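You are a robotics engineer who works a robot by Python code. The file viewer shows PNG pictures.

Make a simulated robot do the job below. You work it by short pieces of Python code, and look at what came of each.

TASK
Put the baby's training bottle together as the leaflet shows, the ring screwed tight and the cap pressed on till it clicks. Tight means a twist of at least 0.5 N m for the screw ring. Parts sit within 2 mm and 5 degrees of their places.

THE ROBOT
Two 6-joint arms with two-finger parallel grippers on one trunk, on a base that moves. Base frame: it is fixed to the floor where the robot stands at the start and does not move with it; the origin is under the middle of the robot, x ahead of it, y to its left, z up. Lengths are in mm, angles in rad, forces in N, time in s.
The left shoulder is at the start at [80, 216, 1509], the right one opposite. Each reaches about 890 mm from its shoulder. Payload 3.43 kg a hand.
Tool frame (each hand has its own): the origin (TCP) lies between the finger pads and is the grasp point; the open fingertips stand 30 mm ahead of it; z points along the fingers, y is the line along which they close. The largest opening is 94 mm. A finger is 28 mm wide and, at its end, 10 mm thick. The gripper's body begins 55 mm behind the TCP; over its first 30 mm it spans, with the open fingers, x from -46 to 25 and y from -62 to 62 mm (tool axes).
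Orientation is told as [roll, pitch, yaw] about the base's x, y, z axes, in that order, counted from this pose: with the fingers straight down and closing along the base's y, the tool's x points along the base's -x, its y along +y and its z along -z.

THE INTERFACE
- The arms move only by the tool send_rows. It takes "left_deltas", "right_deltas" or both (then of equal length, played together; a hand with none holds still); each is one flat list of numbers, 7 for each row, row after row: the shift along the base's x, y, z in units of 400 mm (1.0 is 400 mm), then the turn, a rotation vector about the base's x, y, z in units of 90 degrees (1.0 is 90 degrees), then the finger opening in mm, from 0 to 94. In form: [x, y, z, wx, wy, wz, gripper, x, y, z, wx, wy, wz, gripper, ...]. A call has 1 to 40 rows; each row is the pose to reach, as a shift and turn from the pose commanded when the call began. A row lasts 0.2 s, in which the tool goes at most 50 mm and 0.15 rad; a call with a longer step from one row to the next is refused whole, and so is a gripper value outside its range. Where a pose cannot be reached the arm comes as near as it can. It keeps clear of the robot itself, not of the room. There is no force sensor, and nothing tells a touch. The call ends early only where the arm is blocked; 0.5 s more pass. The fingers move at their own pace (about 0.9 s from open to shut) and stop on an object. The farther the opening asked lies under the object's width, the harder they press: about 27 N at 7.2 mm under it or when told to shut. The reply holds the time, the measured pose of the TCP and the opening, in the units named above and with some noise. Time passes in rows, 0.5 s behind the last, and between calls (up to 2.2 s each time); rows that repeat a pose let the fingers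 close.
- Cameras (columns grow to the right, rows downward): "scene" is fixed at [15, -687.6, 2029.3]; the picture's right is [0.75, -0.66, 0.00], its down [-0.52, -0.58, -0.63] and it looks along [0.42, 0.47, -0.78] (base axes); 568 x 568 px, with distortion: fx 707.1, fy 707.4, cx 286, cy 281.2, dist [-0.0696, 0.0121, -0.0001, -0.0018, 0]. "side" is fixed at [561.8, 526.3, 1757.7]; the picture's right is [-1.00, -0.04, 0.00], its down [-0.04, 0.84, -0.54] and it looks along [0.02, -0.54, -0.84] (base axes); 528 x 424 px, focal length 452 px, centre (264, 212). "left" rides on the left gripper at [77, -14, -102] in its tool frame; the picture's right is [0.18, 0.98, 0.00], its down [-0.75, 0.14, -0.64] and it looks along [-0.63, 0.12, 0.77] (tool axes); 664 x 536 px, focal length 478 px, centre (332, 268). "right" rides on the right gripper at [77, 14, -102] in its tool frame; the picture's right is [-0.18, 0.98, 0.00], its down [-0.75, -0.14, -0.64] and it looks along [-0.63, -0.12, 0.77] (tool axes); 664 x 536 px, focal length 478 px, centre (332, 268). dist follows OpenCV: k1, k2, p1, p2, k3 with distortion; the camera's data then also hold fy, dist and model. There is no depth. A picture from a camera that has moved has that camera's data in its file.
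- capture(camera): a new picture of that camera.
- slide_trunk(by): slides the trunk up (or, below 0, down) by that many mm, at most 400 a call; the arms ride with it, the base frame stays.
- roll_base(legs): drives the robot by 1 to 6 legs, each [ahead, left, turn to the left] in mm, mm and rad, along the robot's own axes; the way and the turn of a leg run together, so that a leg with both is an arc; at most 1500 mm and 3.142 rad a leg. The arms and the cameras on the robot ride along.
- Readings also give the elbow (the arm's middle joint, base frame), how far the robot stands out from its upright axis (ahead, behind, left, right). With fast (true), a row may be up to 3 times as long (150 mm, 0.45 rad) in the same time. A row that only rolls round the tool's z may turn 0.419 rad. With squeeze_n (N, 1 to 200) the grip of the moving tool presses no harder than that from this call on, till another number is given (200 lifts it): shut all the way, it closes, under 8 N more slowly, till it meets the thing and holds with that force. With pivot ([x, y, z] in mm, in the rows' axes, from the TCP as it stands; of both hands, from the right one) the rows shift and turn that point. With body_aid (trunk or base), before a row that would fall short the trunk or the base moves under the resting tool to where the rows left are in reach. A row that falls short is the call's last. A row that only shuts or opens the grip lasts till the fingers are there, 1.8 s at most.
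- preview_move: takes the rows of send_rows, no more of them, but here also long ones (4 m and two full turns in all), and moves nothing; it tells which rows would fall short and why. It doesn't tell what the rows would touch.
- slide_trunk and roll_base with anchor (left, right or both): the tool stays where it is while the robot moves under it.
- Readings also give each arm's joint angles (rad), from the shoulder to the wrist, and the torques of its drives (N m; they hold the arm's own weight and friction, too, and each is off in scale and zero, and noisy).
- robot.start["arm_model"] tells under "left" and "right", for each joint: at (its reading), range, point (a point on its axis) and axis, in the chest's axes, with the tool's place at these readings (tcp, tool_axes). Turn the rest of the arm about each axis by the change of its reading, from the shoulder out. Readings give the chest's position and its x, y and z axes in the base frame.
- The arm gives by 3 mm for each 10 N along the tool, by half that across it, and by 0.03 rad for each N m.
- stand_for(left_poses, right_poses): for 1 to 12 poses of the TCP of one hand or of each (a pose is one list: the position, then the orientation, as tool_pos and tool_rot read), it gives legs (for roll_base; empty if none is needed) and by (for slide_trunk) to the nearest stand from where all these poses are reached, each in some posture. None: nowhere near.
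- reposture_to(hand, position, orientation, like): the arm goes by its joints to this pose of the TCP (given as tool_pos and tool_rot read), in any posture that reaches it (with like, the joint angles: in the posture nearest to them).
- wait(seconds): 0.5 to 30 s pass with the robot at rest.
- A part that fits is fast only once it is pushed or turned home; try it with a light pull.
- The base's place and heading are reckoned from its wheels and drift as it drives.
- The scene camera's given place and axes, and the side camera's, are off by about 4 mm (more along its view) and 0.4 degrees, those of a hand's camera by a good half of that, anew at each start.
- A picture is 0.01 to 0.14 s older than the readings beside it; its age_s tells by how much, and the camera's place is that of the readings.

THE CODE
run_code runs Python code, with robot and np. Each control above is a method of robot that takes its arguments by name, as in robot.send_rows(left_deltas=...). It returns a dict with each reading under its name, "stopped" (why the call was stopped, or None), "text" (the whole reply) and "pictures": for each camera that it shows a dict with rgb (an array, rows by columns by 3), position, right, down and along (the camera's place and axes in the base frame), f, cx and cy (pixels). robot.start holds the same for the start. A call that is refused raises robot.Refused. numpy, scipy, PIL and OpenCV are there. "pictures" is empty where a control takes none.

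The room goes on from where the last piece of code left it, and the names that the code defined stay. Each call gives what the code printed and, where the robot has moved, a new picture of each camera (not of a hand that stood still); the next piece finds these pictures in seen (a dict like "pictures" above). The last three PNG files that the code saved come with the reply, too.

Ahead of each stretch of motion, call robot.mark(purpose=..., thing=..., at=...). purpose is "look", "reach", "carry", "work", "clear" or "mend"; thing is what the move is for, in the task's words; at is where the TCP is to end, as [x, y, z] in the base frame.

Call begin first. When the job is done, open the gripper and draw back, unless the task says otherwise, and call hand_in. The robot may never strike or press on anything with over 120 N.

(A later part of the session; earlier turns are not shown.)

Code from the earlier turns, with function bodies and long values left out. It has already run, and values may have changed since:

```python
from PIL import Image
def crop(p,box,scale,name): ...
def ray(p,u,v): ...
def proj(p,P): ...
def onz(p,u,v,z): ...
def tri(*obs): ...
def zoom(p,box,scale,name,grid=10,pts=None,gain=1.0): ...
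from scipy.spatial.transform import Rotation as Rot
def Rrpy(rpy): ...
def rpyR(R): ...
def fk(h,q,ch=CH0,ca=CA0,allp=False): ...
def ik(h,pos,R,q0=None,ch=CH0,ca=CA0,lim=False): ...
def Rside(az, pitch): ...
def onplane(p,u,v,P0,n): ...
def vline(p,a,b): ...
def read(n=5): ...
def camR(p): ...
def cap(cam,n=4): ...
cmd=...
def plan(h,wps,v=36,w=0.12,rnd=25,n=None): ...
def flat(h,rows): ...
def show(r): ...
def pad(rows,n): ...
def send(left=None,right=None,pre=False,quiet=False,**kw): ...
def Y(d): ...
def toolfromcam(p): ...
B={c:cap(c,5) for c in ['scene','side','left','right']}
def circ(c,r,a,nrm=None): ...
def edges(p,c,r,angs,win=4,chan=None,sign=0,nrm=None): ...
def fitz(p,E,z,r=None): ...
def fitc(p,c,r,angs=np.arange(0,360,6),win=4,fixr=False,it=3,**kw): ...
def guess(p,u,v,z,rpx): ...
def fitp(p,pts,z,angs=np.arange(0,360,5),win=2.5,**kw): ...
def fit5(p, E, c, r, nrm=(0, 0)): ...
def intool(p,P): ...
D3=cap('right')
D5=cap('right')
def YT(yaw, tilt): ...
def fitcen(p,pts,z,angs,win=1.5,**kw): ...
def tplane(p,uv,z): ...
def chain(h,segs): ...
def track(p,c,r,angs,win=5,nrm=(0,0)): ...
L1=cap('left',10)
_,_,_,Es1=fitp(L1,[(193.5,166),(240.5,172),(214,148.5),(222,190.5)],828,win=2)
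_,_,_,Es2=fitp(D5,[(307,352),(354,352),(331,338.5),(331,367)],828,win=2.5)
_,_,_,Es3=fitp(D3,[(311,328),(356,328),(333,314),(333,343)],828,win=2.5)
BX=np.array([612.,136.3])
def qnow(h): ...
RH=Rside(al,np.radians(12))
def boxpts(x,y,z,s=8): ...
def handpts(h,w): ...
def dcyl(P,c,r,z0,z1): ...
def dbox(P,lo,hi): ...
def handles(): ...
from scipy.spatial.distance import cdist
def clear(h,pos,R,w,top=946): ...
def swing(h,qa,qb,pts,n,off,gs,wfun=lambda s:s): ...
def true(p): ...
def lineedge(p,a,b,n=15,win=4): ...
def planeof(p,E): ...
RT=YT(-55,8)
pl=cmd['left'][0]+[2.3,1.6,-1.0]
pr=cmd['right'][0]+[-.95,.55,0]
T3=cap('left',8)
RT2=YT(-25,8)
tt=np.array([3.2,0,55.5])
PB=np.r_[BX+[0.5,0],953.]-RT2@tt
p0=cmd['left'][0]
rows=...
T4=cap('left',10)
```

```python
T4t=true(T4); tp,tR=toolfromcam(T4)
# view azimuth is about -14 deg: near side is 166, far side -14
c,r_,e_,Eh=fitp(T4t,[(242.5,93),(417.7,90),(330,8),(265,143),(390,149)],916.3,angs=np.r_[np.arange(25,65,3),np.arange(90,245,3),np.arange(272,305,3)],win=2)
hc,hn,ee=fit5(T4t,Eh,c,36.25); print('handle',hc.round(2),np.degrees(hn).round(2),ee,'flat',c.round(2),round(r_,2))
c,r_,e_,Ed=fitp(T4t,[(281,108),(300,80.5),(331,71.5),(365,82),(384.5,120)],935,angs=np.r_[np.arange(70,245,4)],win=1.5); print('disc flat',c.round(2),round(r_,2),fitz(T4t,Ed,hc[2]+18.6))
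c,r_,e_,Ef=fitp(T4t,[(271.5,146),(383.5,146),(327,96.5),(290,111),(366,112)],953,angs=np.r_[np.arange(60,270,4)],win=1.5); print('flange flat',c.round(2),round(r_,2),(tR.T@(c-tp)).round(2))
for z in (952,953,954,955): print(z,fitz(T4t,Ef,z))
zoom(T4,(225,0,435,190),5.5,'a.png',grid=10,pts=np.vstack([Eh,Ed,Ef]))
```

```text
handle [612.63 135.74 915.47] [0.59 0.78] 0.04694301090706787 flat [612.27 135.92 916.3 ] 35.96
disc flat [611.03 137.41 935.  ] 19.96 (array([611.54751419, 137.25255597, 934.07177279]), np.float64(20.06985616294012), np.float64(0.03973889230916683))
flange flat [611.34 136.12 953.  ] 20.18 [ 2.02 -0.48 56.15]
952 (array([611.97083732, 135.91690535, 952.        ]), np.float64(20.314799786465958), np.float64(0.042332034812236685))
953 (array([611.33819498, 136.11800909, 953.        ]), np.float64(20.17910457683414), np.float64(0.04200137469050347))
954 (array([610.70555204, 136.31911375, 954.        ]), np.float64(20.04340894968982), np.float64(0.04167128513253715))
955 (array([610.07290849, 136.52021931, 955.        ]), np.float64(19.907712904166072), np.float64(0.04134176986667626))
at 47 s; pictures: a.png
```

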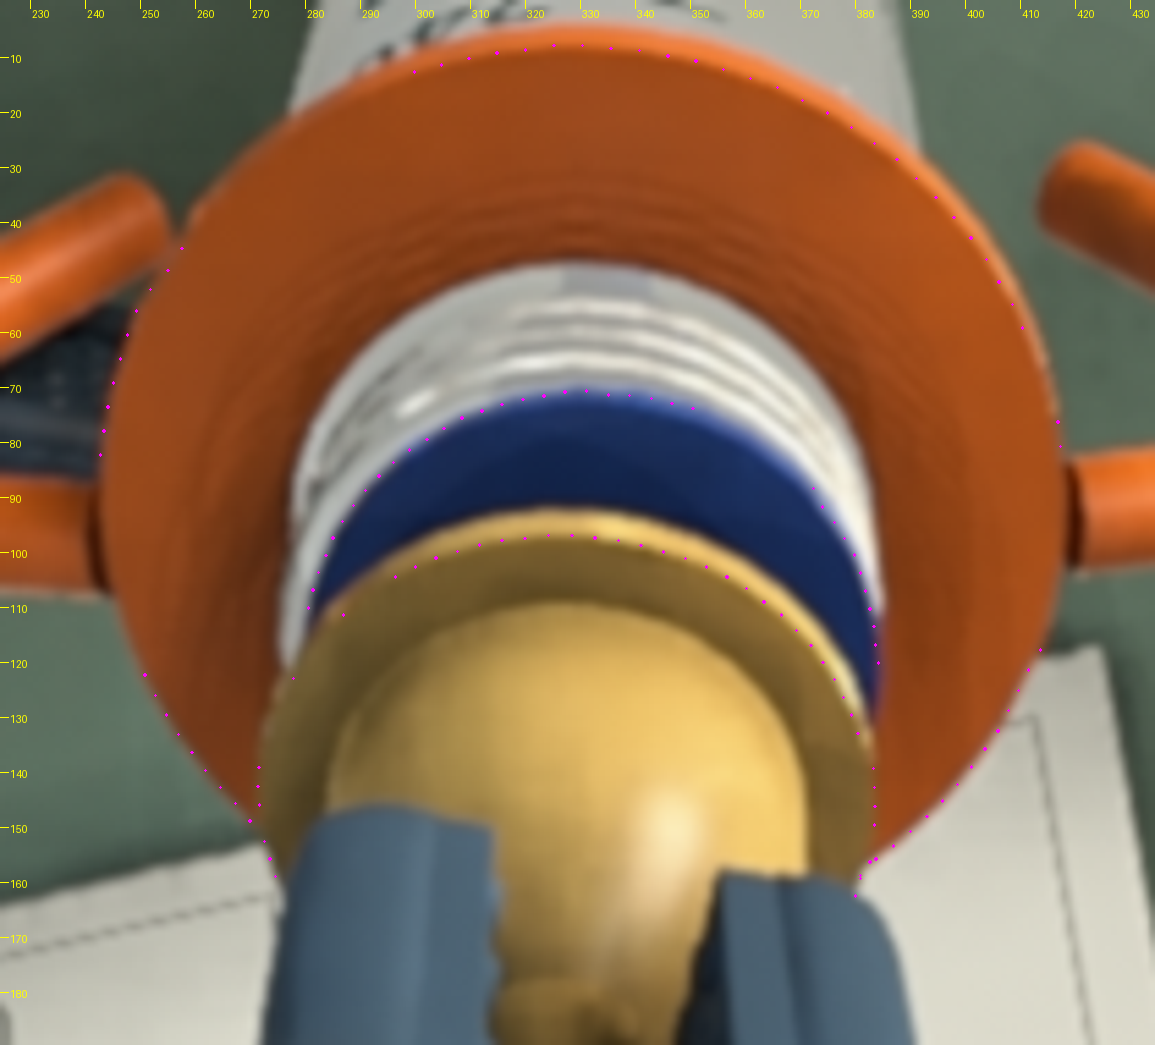

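```python
p0=cmd['left'][0]
r=send(plan('left',[(p0+[.6,.1,-12.5],RT2,6)],v=6))
T5=cap('left',10); T5t=true(T5); tp,tR=toolfromcam(T5)
hc,hn,ee,Eh=track(T5t,hc,36.25,np.r_[np.arange(25,65,3),np.arange(90,245,3),np.arange(275,305,3)],win=5); print('handle',hc.round(2),hn.round(2),ee)
c,r_,e_,Ef=fitp(T5t,[(271.5,146),(383.5,146),(327,96.5),(290,111),(366,112)],939,angs=np.r_[np.arange(60,270,4)],win=1.5)
zz=939+(r_-20.37)/0.136; print('flange',fitz(T5t,Ef,zz),(tR.T@(fitz(T5t,Ef,zz)[0]-tp)).round(2))
zoom(T5,(225,0,435,190),5.5,'a.png',grid=10,pts=np.vstack([Eh,Ef]))
```

```text
left [608.2, 139.8, 997.3] [0.001, -0.134, -0.441] w 10.9 | cmd [609.  138.3 995.9] [ 0.    -0.14  -0.436] 
   q [-0.279, -0.248, 0.0, 2.091, 0.016, -1.709, -0.157] tq [-0.65, 4.68, -0.71, 6.55, 0.12, 0.17, -0.04]
right [603.6, 123.3, 848.4] [-0.001, 1.36, -2.093] w 57.0 | cmd [602.6 122.1 848. ] [ 0.     1.361 -2.094] 
   q [-0.735, 0.033, 0.0, 0.703, 2.639, -0.684, 0.337] tq [-1.03, 6.75, 0.13, 5.91, 0.41, -0.92, -0.02]
stopped None t 48.6 chest [250.6, 11.2, 1512.3] base [245.9, 1.6, -0.008]
handle [612.47 136.68 914.53] [0.34 0.69] 0.02565885758872355
flange (array([613.78982279, 135.83103015, 940.48093998]), np.float64(20.369546246325726), np.float64(0.09845550855926177)) [ 0.99 -0.18 56.98]
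at 49 s; pictures: scene, left, side, a.png
```

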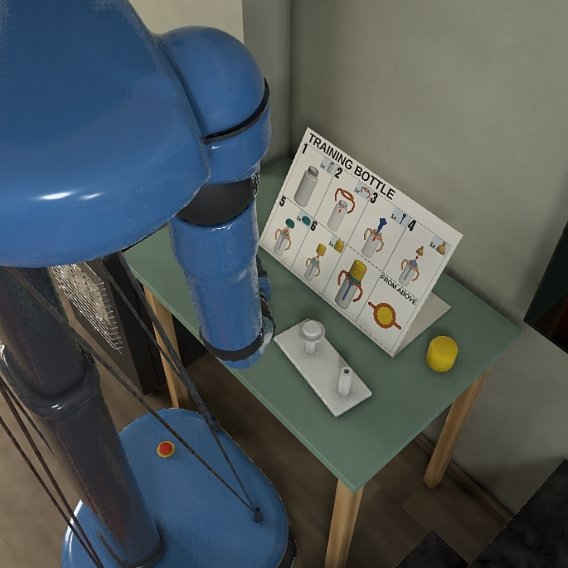

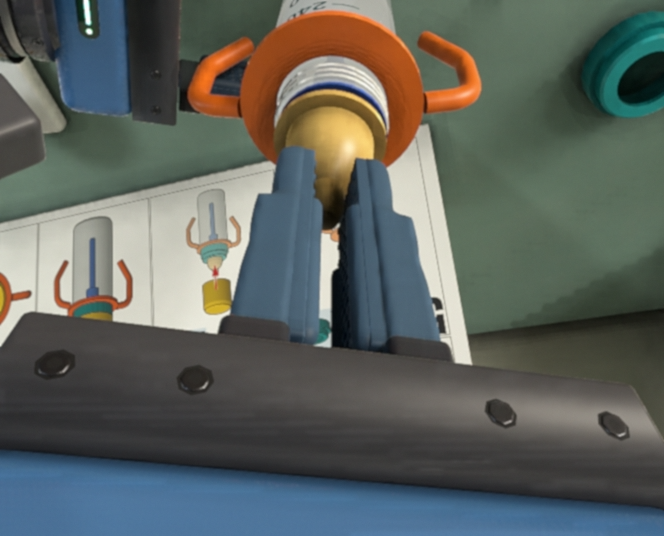

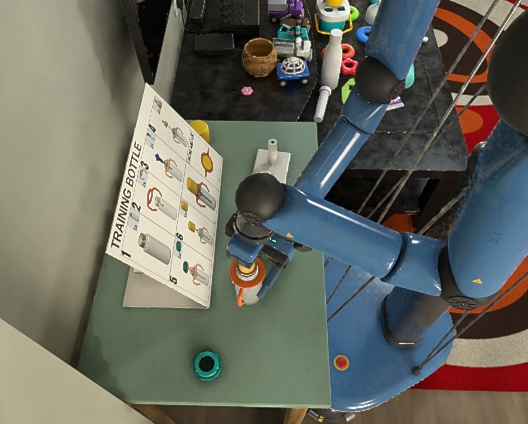

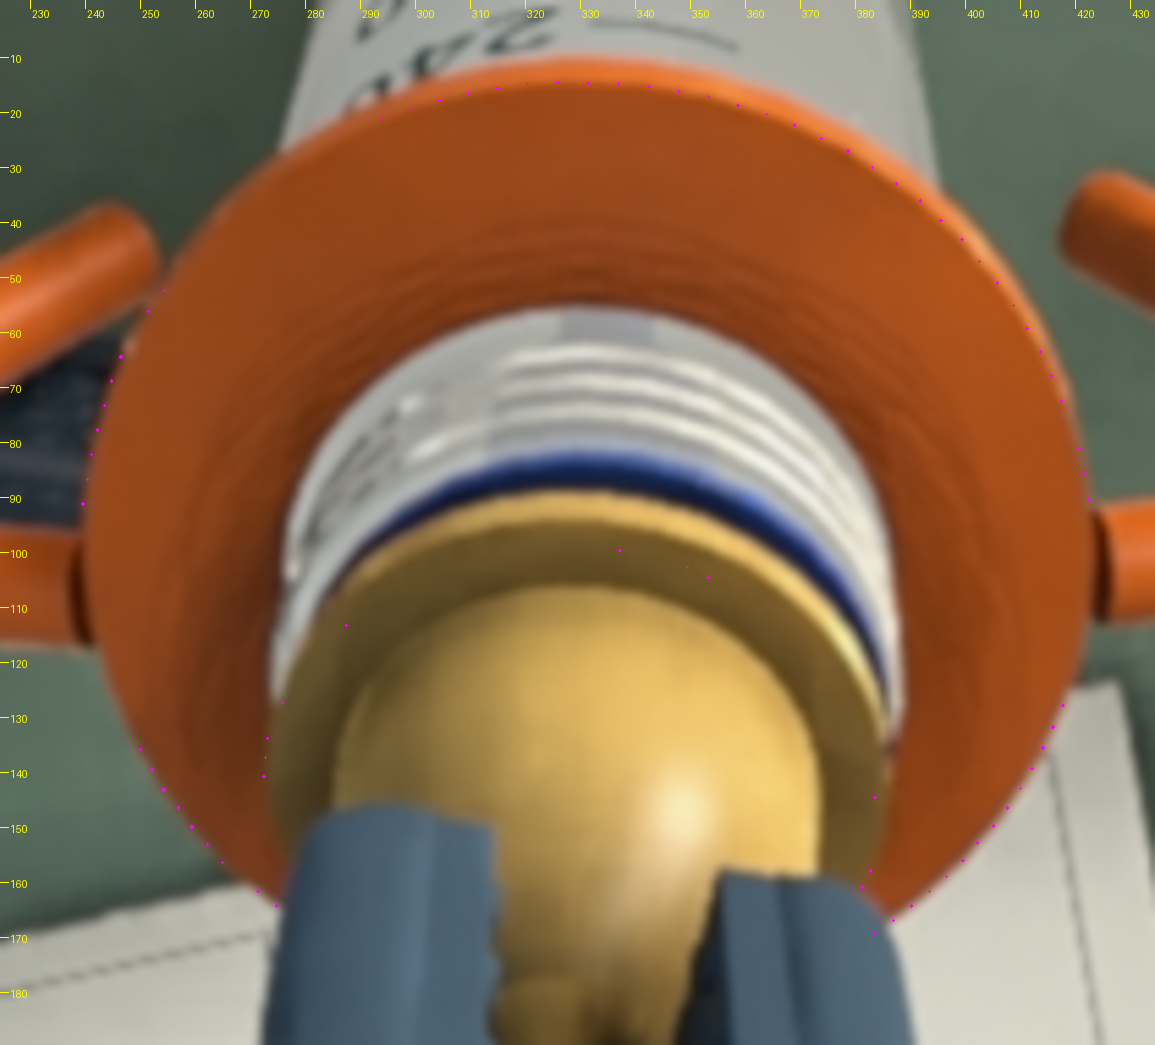

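```python
c,r_,e_,Ef=fitp(T5t,[(273,143),(386.3,143),(329,94),(292,108.5),(368,109)],939,angs=np.r_[np.arange(60,270,4)],win=1.5)
for z in (938,939,940,941): print('flange',z,fitz(T5t,Ef,z))
c,r_,e_,Ed=fitp(T5t,[(292,97.5),(310,85.5),(331,82),(360,89),(378,107)],933,angs=np.r_[np.arange(95,215,4)],win=1.5); print('disc',fitz(T5t,Ed,hc[2]+18.6),fitz(T5t,Ed,hc[2]+18.6,20.3))
print('neck',hc+18.6*Rot.from_rotvec(np.radians([*hn,0])).apply([0,0,1]))
zoom(T5,(255,40,405,170),7.5,'a.png',grid=10,pts=np.vstack([Ed,Ef]))
```

```text
flange 938 (array([613.86327803, 136.26198078, 938.        ]), np.float64(20.749383455672117), np.float64(0.060650909194766456))
flange 939 (array([613.23650508, 136.45874712, 939.        ]), np.float64(20.61272613454181), np.float64(0.06032088363719623))
flange 940 (array([612.60973255, 136.65551131, 940.        ]), np.float64(20.476070002382734), np.float64(0.059990405131284064))
flange 941 (array([611.98296042, 136.85227338, 941.        ]), np.float64(20.33941504597287), np.float64(0.059659461896195864))
disc (array([612.36498965, 137.25408208, 933.13435017]), np.float64(20.594506538809167), np.float64(0.08869086055068465)) (array([612.04402036, 137.40977291, 933.13435017]), 20.3, np.float64(0.07460969769767445))
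neck [612.69386648 136.57279809 933.13266753]
at 49 s; pictures: a.png
```

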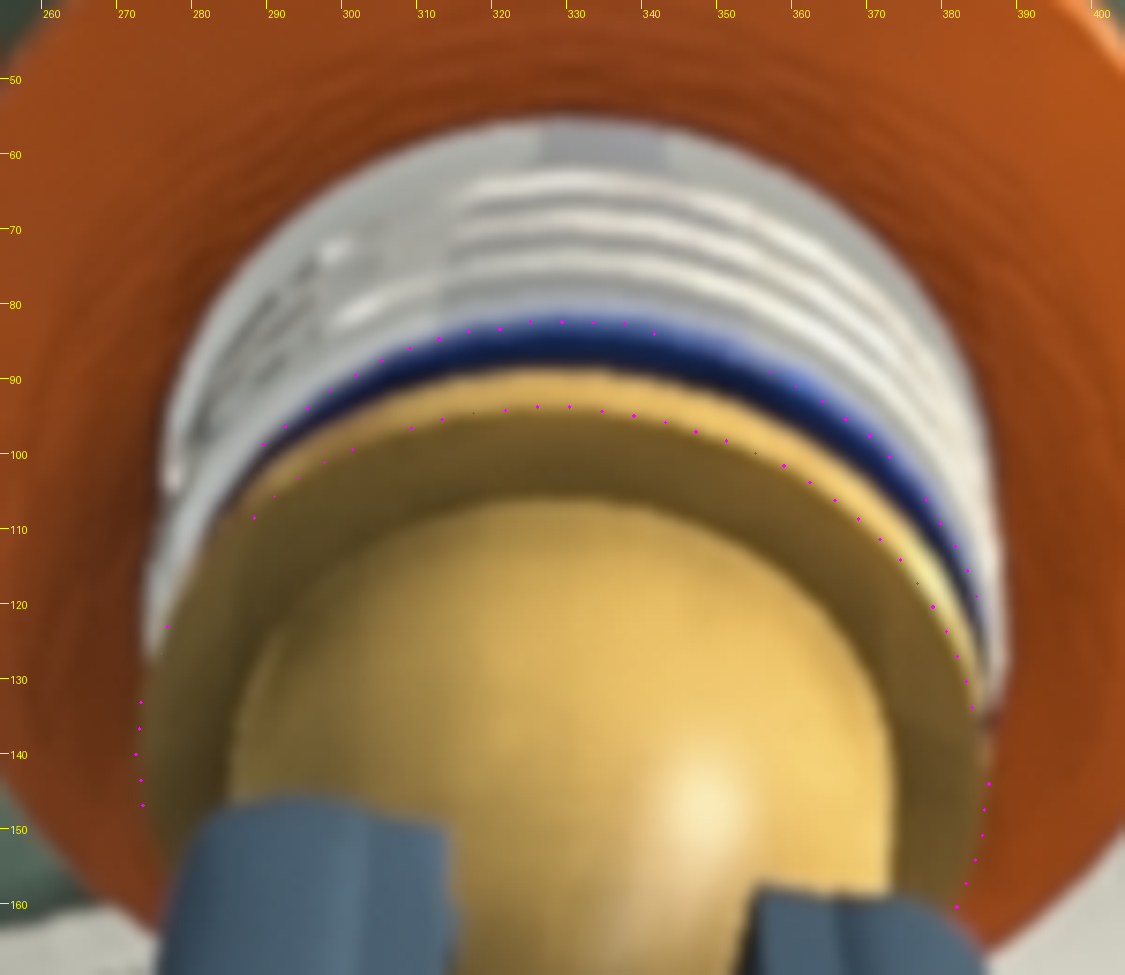

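```python
p0=cmd['left'][0]
r=send(plan('left',[(p0+[.3,-.4,-5.2],RT2,6)],v=4))
T6=cap('left',10); T6t=true(T6); tp,tR=toolfromcam(T6)
hc,hn,ee,Eh=track(T6t,hc,36.25,np.r_[np.arange(25,65,3),np.arange(90,245,3),np.arange(275,305,3)],win=5); print('handle',hc.round(2),hn.round(2),ee)
c,r_,e_,Ef=fitp(T6t,[(273,143),(386.3,143),(329,94),(292,108.5),(368,109)],936,angs=np.r_[np.arange(60,270,4)],win=2.5)
for z in (934,935,936,937): print('flange',z,fitz(T6t,Ef,z))
zoom(T6,(255,40,405,170),7.5,'a.png',grid=10,pts=np.vstack([Ef]))
```

```text
left [605.2, 139.9, 993.6] [-0.002, -0.138, -0.441] w 10.9 | cmd [609.3 137.9 990.7] [ 0.    -0.14  -0.436] 
   q [-0.283, -0.251, 0.0, 2.084, 0.014, -1.695, -0.154] tq [-0.86, 2.4, -0.56, 5.19, 0.27, 0.2, 0.01]
right [603.7, 123.2, 848.4] [-0.014, 1.362, -2.107] w 57.0 | cmd [602.6 122.1 848. ] [ 0.     1.361 -2.094] 
   q [-0.733, 0.037, 0.0, 0.696, 2.639, -0.688, 0.339] tq [-1.7, 6.53, 0.78, 5.85, 0.22, -1.23, -0.11]
stopped None t 49.4 chest [250.1, 11.2, 1512.4] base [245.9, 1.6, -0.008]
handle [611.69 137.02 915.33] [-0.94 -1.49] 0.05840003480358291
flange 934 (array([615.23783512, 134.95989669, 934.        ]), np.float64(21.108080161649834), np.float64(0.057510154387163226))
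flange 935 (array([614.59992318, 135.16245753, 935.        ]), np.float64(20.970098702889437), np.float64(0.05723942510901736))
flange 936 (array([613.96201127, 135.36501818, 936.        ]), np.float64(20.83211747833241), np.float64(0.05696863647665751))
flange 937 (array([613.32409939, 135.56757863, 937.        ]), np.float64(20.69413650296454), np.float64(0.05669777843143109))
at 49 s; pictures: scene, side, a.png
```

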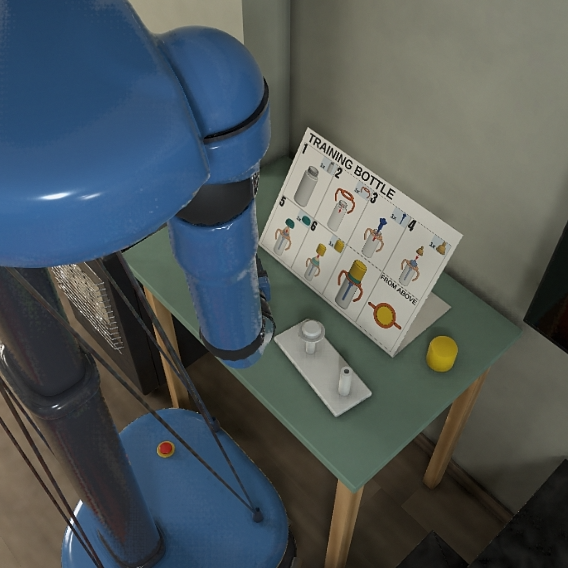

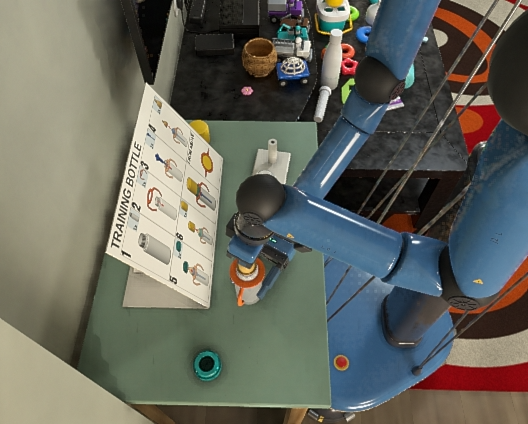

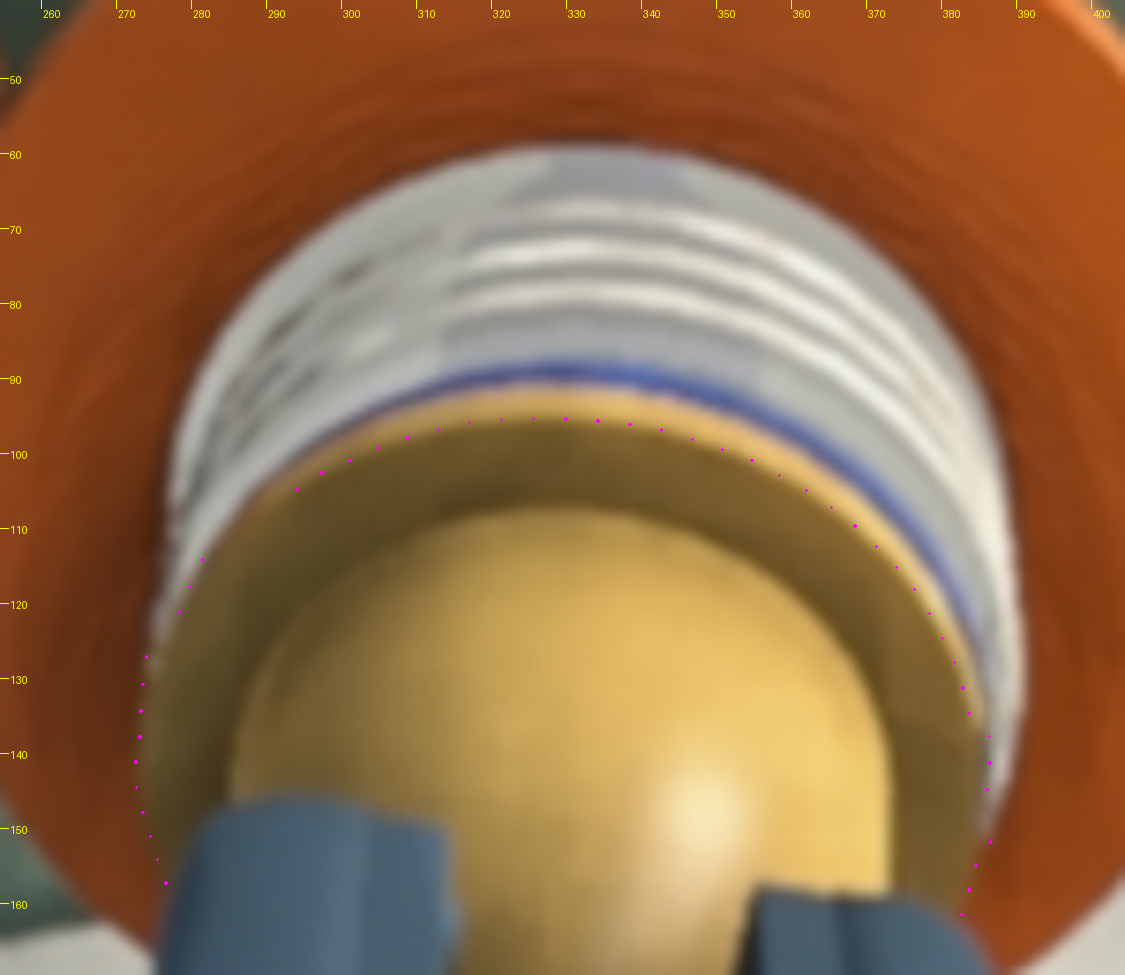

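```python
p0=cmd['left'][0]
robot.mark(purpose='clear',thing='teat',at=[609,138,996])
r=send([(p0+[0,0,1.8],RT2,6.),(p0+[0,0,1.8],RT2,25.),(p0+[0,0,5],RT2,62.)])
T7=cap('left',10); T7t=true(T7); tp,tR=toolfromcam(T7); H7=cap('right')
hc,hn,ee,Eh=track(T7t,hc,36.25,np.r_[np.arange(25,65,3),np.arange(90,245,3),np.arange(275,305,3)],win=6); print('handle',hc.round(2),hn.round(2),ee)
zoom(T7,(225,0,445,240),5,'a.png',grid=10,pts=np.vstack([Eh]))
Image.fromarray(H7['rgb'].astype(np.uint8)).save('b.png')
```

```text
left [607.2, 139.3, 995.5] [-0.003, -0.137, -0.43] w 62.0 | cmd [609.3 137.9 995.7] [ 0.    -0.14  -0.436] 
   q [-0.284, -0.251, 0.0, 2.091, 0.016, -1.702, -0.143] tq [-0.32, 4.58, -0.59, 6.8, 0.11, 0.08, 0.03]
right [603.5, 123.3, 848.4] [0.001, 1.359, -2.091] w 57.0 | cmd [602.6 122.1 848. ] [ 0.     1.361 -2.094] 
   q [-0.735, 0.033, 0.0, 0.703, 2.639, -0.682, 0.337] tq [-0.6, 6.86, 0.35, 5.52, 0.3, -0.97, 0.01]
stopped None t 50.7 chest [250.4, 11.3, 1512.3] base [245.9, 1.6, -0.008]
handle [610.46 136.68 915.11] [-0.87 -1.34] 0.054021434841764915
at 51 s; pictures: scene, left, side, a.png, b.png
```

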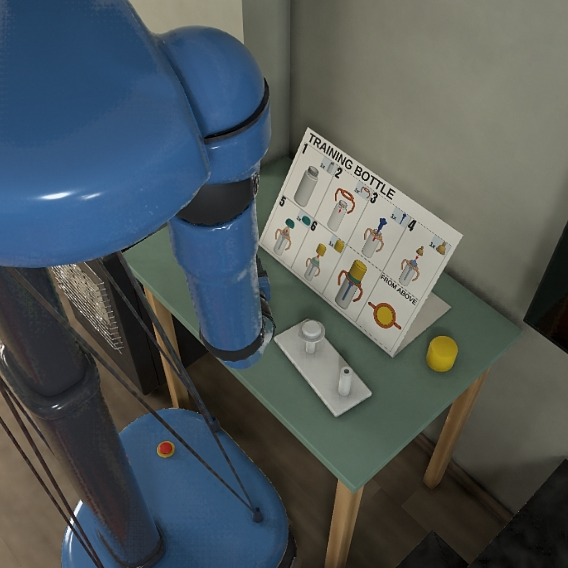

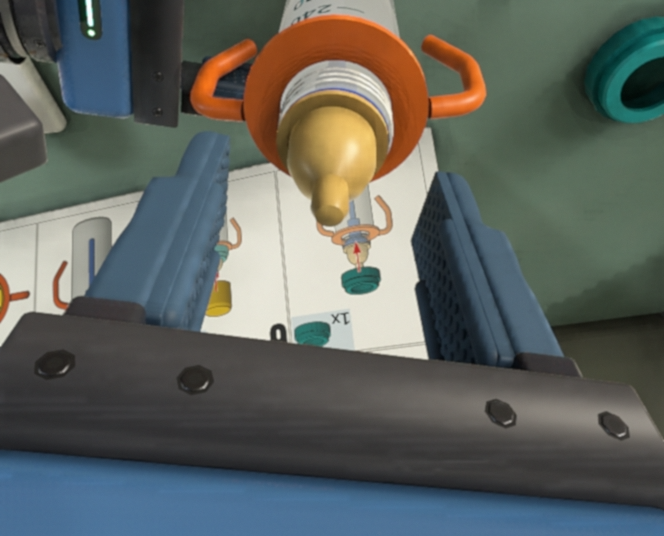

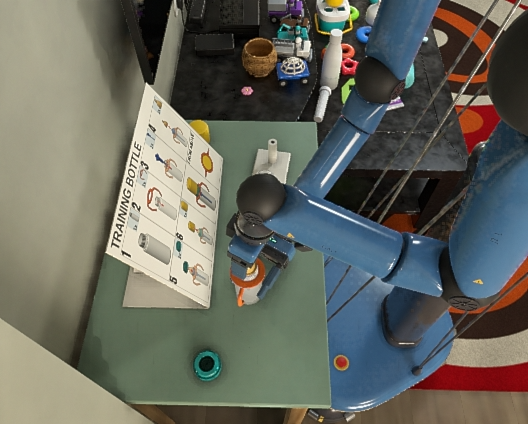

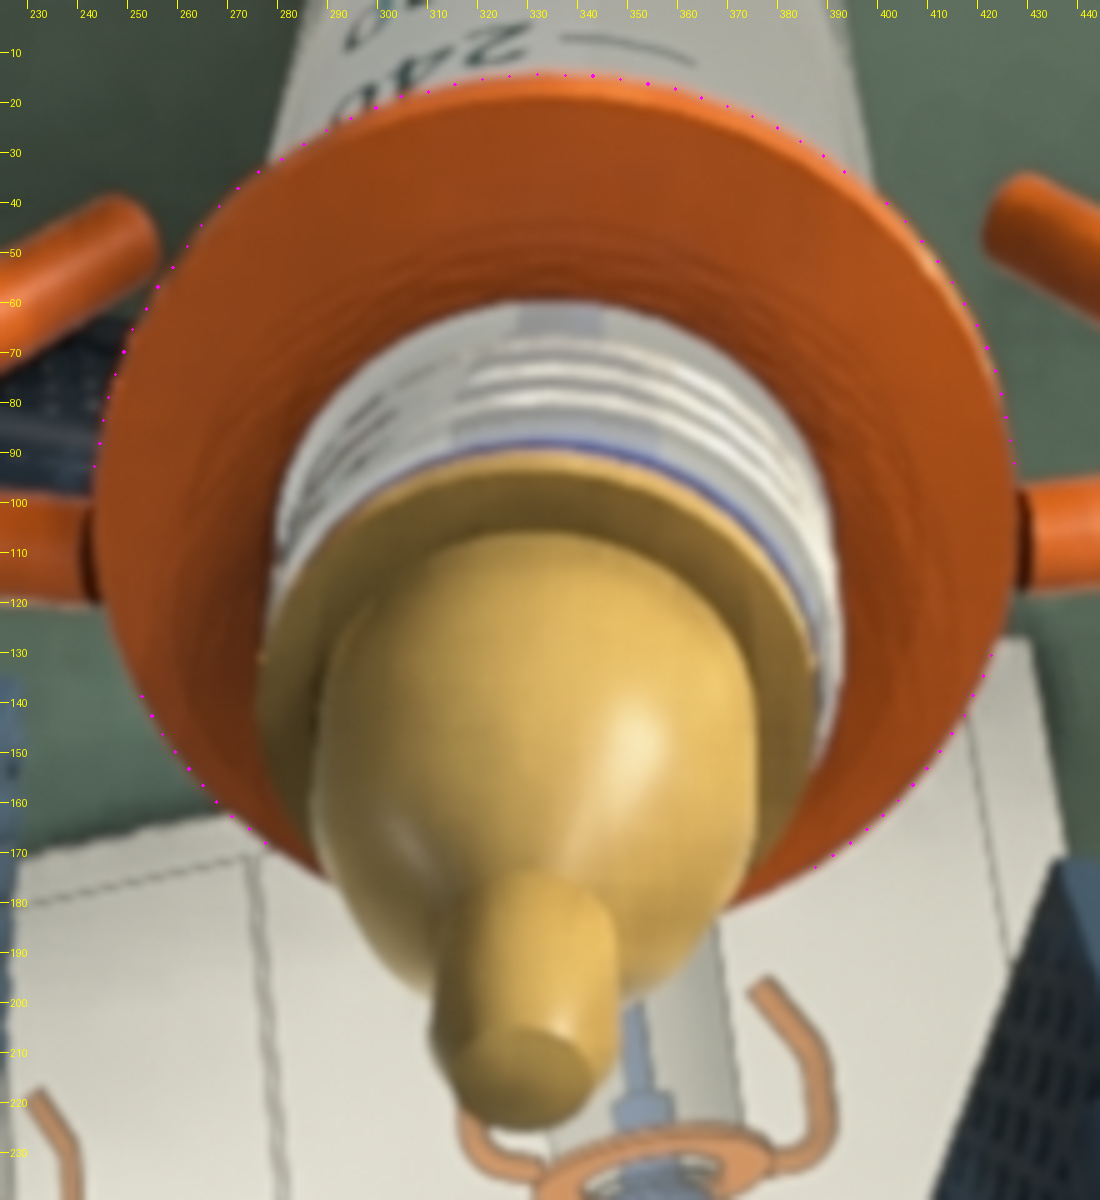

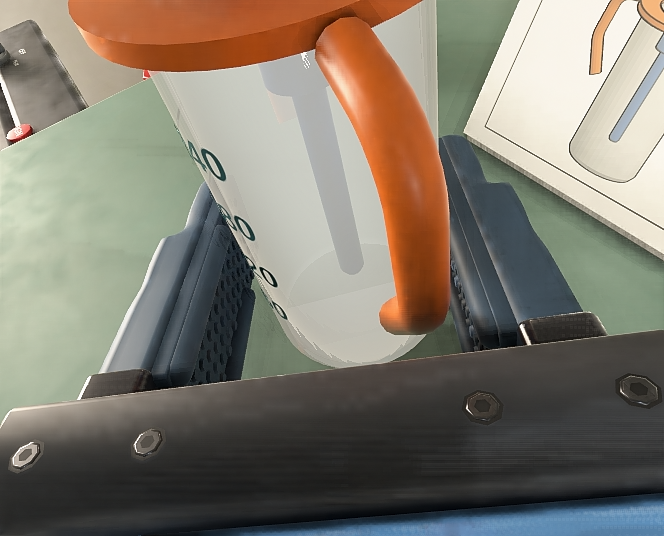

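```python
c,r_,e_,Eh=fitp(T7t,[(243,105),(428.5,103),(335,19),(265,156),(400,162)],916,angs=np.r_[np.arange(20,65,3),np.arange(90,245,3),np.arange(272,310,3)],win=1.5)
hc,hn,ee=fit5(T7t,Eh,c,36.25); print('handle',hc.round(2),np.degrees(hn).round(2),ee)
nk=hc+18.6*Rot.from_rotvec([*hn,0]).apply([0,0,1]); print('neck',nk)
c,r_,e_,Ef=fitp(T7t,[(275.7,141),(388,141),(332,93.5),(294,109),(371,109),(379,168)],936,angs=np.r_[np.arange(35,290,4)],win=1.5)
for z in (nk[2]+1.5,nk[2]+2.5,nk[2]+3.5): print('flange',fitz(T7t,Ef,z))
print('tip',onz(T7t,329.3,214.5,nk[2]+2.5+37.5))
S7=cap('side',10); zoom(S7,(220,240,285,315),13,'a.png',grid=10)
zoom(T7,(255,40,415,200),7,'b.png',grid=10,pts=np.vstack([Ef,proj(T7t,circ(nk-[0,0,2.6],21.15,np.arange(60,270,6)))]))
```

```text
handle [611.35 136.24 914.88] [0.19 0.55] 0.02990478855090828
neck [611.52516355 136.18229977 933.48090682]
flange (array([612.33211919, 135.25675071, 934.98090682]), np.float64(20.697228715525647), np.float64(0.06292107178016337))
flange (array([611.70145313, 135.44504699, 935.98090682]), np.float64(20.56160467648088), np.float64(0.06257288083195789))
flange (array([611.07078895, 135.63334467, 936.98090682]), np.float64(20.425981821312675), np.float64(0.06222356642282989))
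tip [612.16246343 135.5593577  973.48090682]
at 51 s; pictures: a.png, b.png
```

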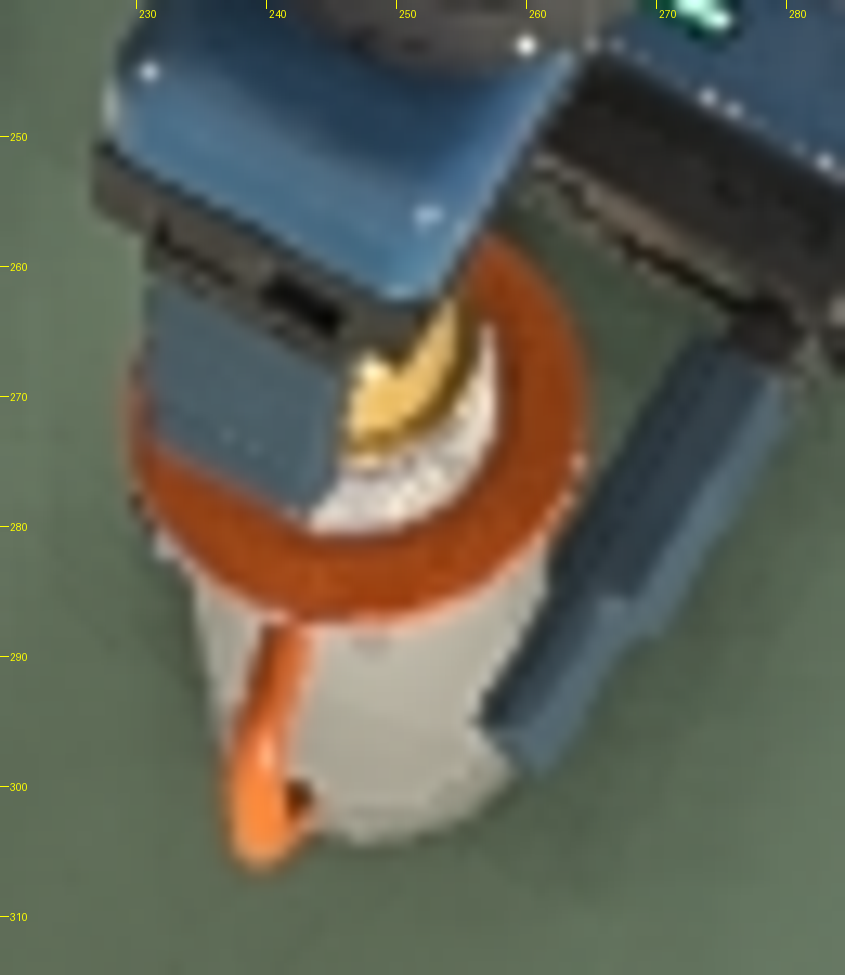

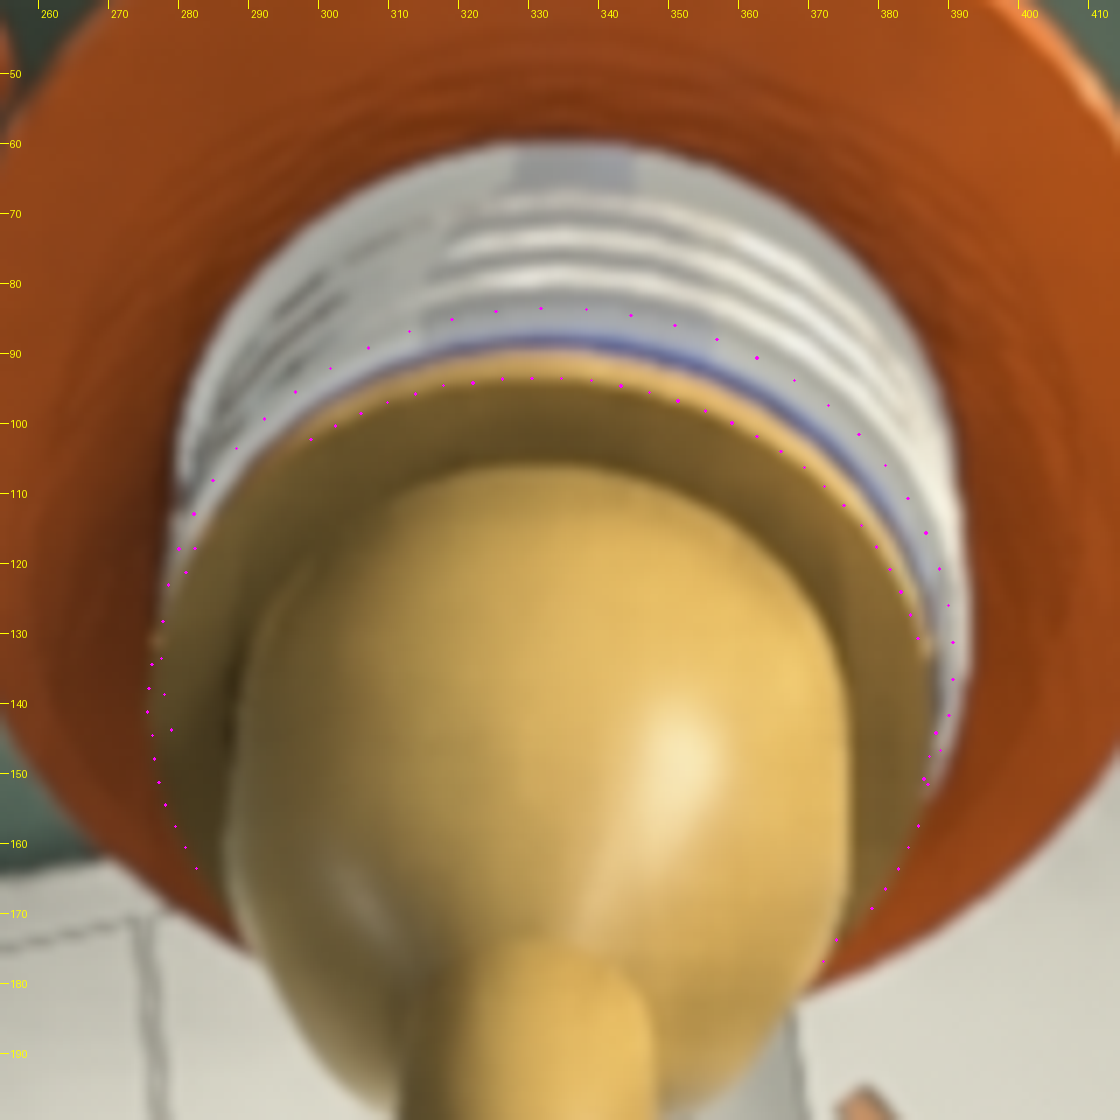

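```python
p0=cmd['left'][0]
rows=plan('left',[(p0+[3,4,26],YT(-2,6),70),([640,215,1012],YT(50,2),80),([676,290,925],Y(110),80),([684.5,301,880],Y(140),80),([684.5,301,838],Y(150),80)],v=28,w=.135,rnd=15)
for P,R,g in rows:
    c=clear('left',P,R,g,top=975); print(P.round(),round(np.degrees(rpyR(R)[2])),sorted(c.items(),key=lambda t:t[1])[:2])
r=send(rows,pre=True)
```

```text
[610. 138. 999.] -22 [('top', 9), ('collar', 50)]
[ 610.  140. 1006.] -16 [('top', 8), ('collar', 58)]
[ 611.  141. 1015.] -8 [('top', 12), ('collar', 66)]
[ 613.  145. 1021.] -1 [('top', 16), ('collar', 72)]
[ 617.  154. 1020.] 7 [('top', 14), ('collar', 72)]
[ 621.  165. 1019.] 14 [('top', 13), ('collar', 71)]
[ 625.  175. 1017.] 22 [('top', 12), ('collar', 70)]
[ 629.  186. 1016.] 29 [('top', 12), ('collar', 68)]
[ 633.  197. 1014.] 37 [('top', 21), ('collar', 67)]
[ 637.  207. 1013.] 44 [('top', 34), ('collar', 68)]
[ 641.  217. 1009.] 52 [('top', 48), ('collar', 70)]
[646. 227. 998.] 59 [('top', 63), ('collar', 71)]
[650. 236. 987.] 67 [('handle', 68), ('collar', 76)]
[655. 246. 977.] 74 [('handle', 63), ('collar', 77)]
[659. 255. 966.] 82 [('handle', 60), ('top', 69)]
[664. 264. 955.] 90 [('handle', 58), ('top', 64)]
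[668. 274. 944.] 97 [('handle', 59), ('top', 66)]
[673. 283. 933.] 105 [('handle', 61), ('leaf', 73)]
[676. 290. 922.] 112 [('handle', 61), ('leaf', 61)]
[679. 294. 911.] 120 [('leaf', 56), ('handle', 58)]
[681. 296. 899.] 127 [('handle', 57), ('leaf', 57)]
[683. 299. 888.] 135 [('table', 54), ('leaf', 54)]
[684. 301. 871.] 142 [('table', 38), ('leaf', 52)]
[684. 301. 847.] 148 [('table', 14), ('leaf', 56)]
[684. 301. 838.] 150 [('table', 4), ('handle', 58)]
25 rows: every row is in reach
at 51 s; pictures: scene, side
```

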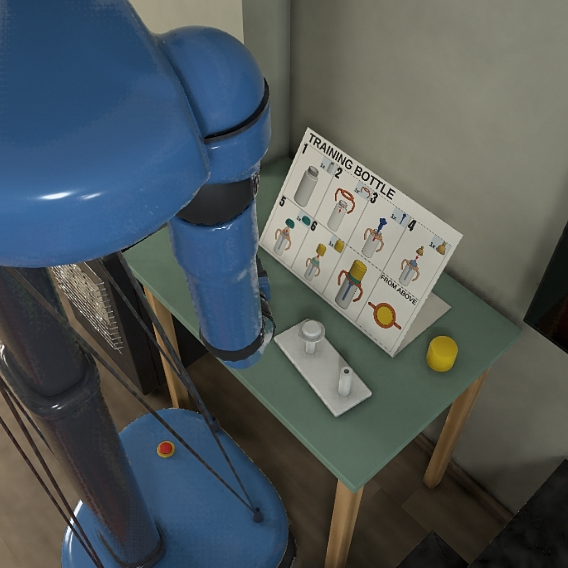

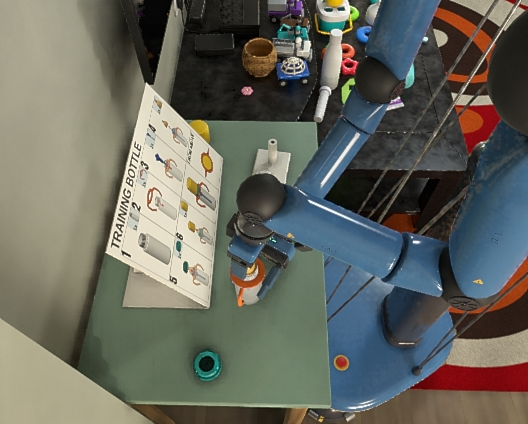

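```python
rows=plan('left',[(p0+[3,4,26],YT(-2,6),70),([640,215,1012],YT(50,2),80),([676,290,925],Y(115),80),([684.5,301,868],Y(150),80)],v=28,w=.14,rnd=15)
robot.mark(purpose='reach',thing='screw ring',at=[684,301,838])
r=send(rows)
U1=cap('left',10); U1t=true(U1); print(toolfromcam(U1)[0].round(1),rpyR(toolfromcam(U1)[1]).round(4))
zoom(U1,(225,50,445,270),5,'a.png',grid=10)
```

```text
left [684.0, 302.6, 865.6] [-0.005, -0.004, 2.62] w 78.8 | cmd [684.5 301.  868. ] [0.    0.    2.618] 
   q [0.216, 0.04, 0.0, 1.407, -0.01, -1.442, 2.407] tq [-0.95, 9.0, -0.91, 7.06, 0.0, 0.12, 0.08]
right [603.5, 123.3, 848.4] [0.001, 1.359, -2.093] w 57.0 | cmd [602.6 122.1 848. ] [ 0.     1.361 -2.094] 
   q [-0.735, 0.033, 0.0, 0.703, 2.639, -0.682, 0.337] tq [-1.18, 7.09, 0.71, 6.09, 0.4, -0.9, 0.07]
stopped None t 56.0 chest [250.6, 11.3, 1512.3] base [245.9, 1.6, -0.008]
[684.3 302.7 868.9] [-5.5000e-03 -4.0000e-04  2.6181e+00]
at 56 s; pictures: scene, left, side, a.png
```

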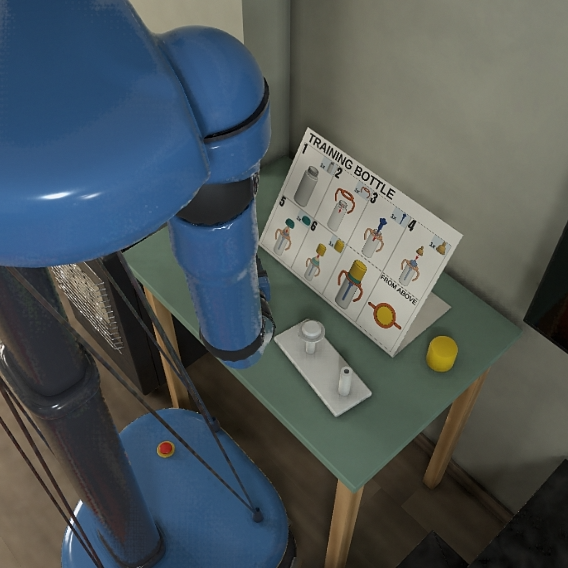

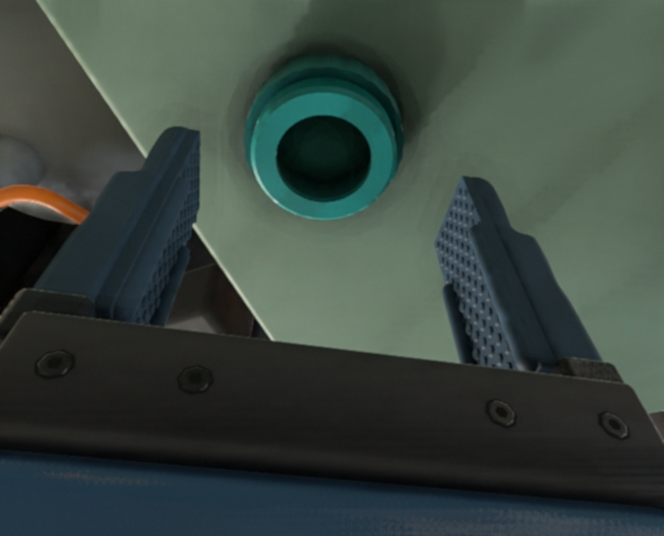

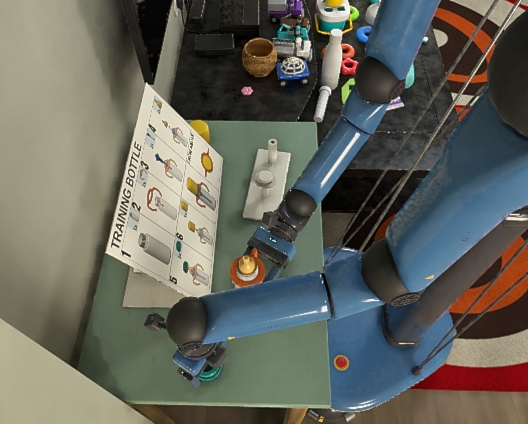

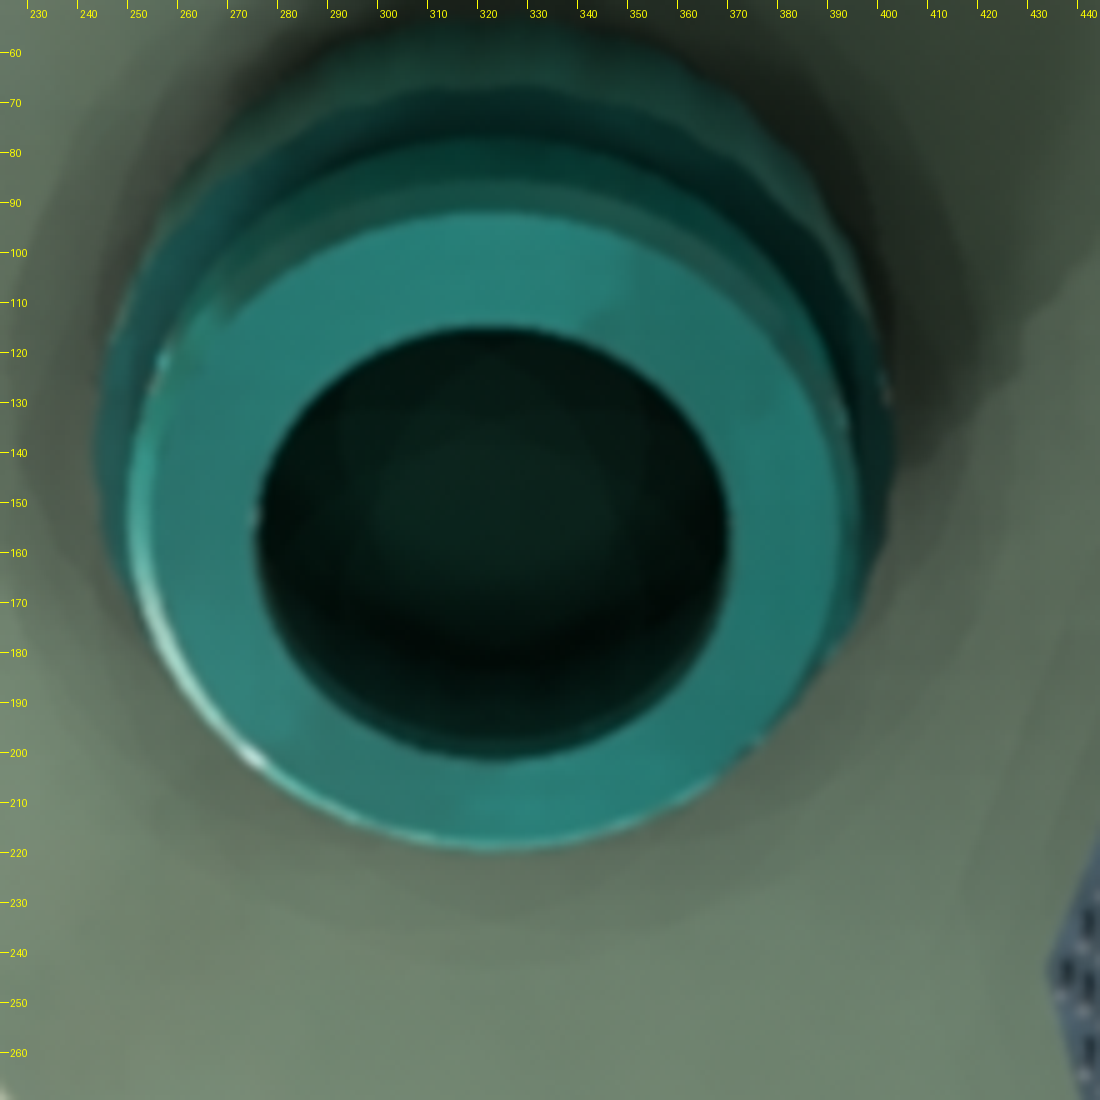

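```python
_,_,_,Eu=fitp(U1t,[(275.7,157),(371,157),(322,114.3),(323,202)],827,win=2)
L1t=true(L1); Bt=true(B['left']); _,_,_,EB=fitc(Bt,[683,301,827],15.8,win=3)
for z in [823,825,827,829]: print(z,*[ (np.round(fitz(p,E,z)[0][:2],2).tolist(),round(float(fitz(p,E,z)[1]),2)) for p,E in [(U1t,Eu),(L1t,Es1),(Bt,EB),(true(D5),Es2),(true(D3),Es3)]])
c=fitz(U1t,Eu,826)[0]; d=(c-U1t['position'])*[1,1,0]; d/=np.linalg.norm(d)
for nm,v,rr in [('bottom',53,27.8),('step',67,27.8),('step in',77,25),('chamfer lo',85.5,25),('top',92,23.3)]: print(nm,onplane(U1t,322,v,c-rr*d,d).round(1))
print('OD',np.linalg.norm(onz(U1t,243,140,817)-onz(U1t,403.5,140,817)),'upper',np.linalg.norm(onz(U1t,250,152,824.5)-onz(U1t,396.7,152,824.5)))
```

```text
823 ([687.4, 303.42], 16.41) ([684.9, 299.79], 15.92) ([688.21, 300.82], 15.97) ([686.15, 301.43], 16.46) ([687.6, 304.95], 16.58)
825 ([688.36, 303.03], 16.19) ([683.75, 300.12], 15.81) ([687.05, 301.16], 15.86) ([685.2, 299.22], 16.31) ([686.75, 302.93], 16.45)
827 ([689.31, 302.63], 15.98) ([682.59, 300.46], 15.7) ([685.9, 301.49], 15.75) ([684.24, 297.01], 16.16) ([685.9, 300.91], 16.31)
829 ([690.27, 302.24], 15.76) ([681.44, 300.8], 15.59) ([684.75, 301.82], 15.64) ([683.29, 294.81], 16.01) ([685.04, 298.89], 16.17)
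bottom [715.3 294.1 801.9]
step [715.2 293.8 816.8]
step in [712.5 294.8 817.6]
chamfer lo [712.5 294.6 825.3]
top [710.9 295.2 826.1]
OD 55.91409731501686 upper 49.50239644747331
at 56 s; pictures: none, as the robot has not moved
```

```python
p0=cmd['left'][0]
r=send(plan('left',[(p0+[2.5,.3,-14],Y(150),74),(p0+[3.3,.4,-31.5],Y(150),68)],v=12,rnd=5))
U2=cap('left',10); U2t=true(U2); tp,tR=toolfromcam(U2); print(tp.round(1),rpyR(tR).round(4))
c0=fitz(U1t,Eu,824.5)[0]
c,r_,e_,Eu2=fitc(U2t,c0,16.25,win=9)
for z in [821,823,825,827]: print(z,*[ (np.round(fitz(p,E,z)[0][:2],2).tolist(),round(float(fitz(p,E,z)[1]),2)) for p,E in [(U1t,Eu),(U2t,Eu2)]],(tR.T@(fitz(U2t,Eu2,z)[0]-tp)).round(2))
zoom(U2,(190,60,470,320),4,'a.png',grid=20,pts=Eu2,gain=1.4)
```

```text
left [684.4, 303.6, 836.3] [-0.002, 0.001, 2.619] w 68.1 | cmd [687.8 301.4 836.5] [0.    0.    2.618] 
   q [0.222, 0.073, 0.0, 1.262, -0.007, -1.33, 2.402] tq [-0.7, 9.69, -0.76, 6.43, 0.08, 0.0, 0.07]
right [603.6, 123.3, 848.4] [-0.001, 1.359, -2.093] w 57.0 | cmd [602.6 122.1 848. ] [ 0.     1.361 -2.094] 
   q [-0.735, 0.033, 0.0, 0.703, 2.639, -0.682, 0.337] tq [-0.44, 6.35, 0.54, 5.96, 0.24, -0.89, 0.07]
stopped None t 57.9 chest [250.6, 11.3, 1512.3] base [245.9, 1.6, -0.008]
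[686.5 302.  837.4] [-2.1000e-03  1.0000e-03  2.6191e+00]
821 ([686.44, 303.81], 16.63) ([685.95, 302.25], 16.88) [-0.58  0.1  16.39]
823 ([687.4, 303.42], 16.41) ([687.21, 301.78], 16.6) [ 0.74 -0.12 14.4 ]
825 ([688.36, 303.03], 16.19) ([688.46, 301.31], 16.32) [ 2.06 -0.34 12.4 ]
827 ([689.31, 302.63], 15.98) ([689.72, 300.84], 16.04) [ 3.39 -0.56 10.4 ]
at 58 s; pictures: scene, left, side, a.png
```

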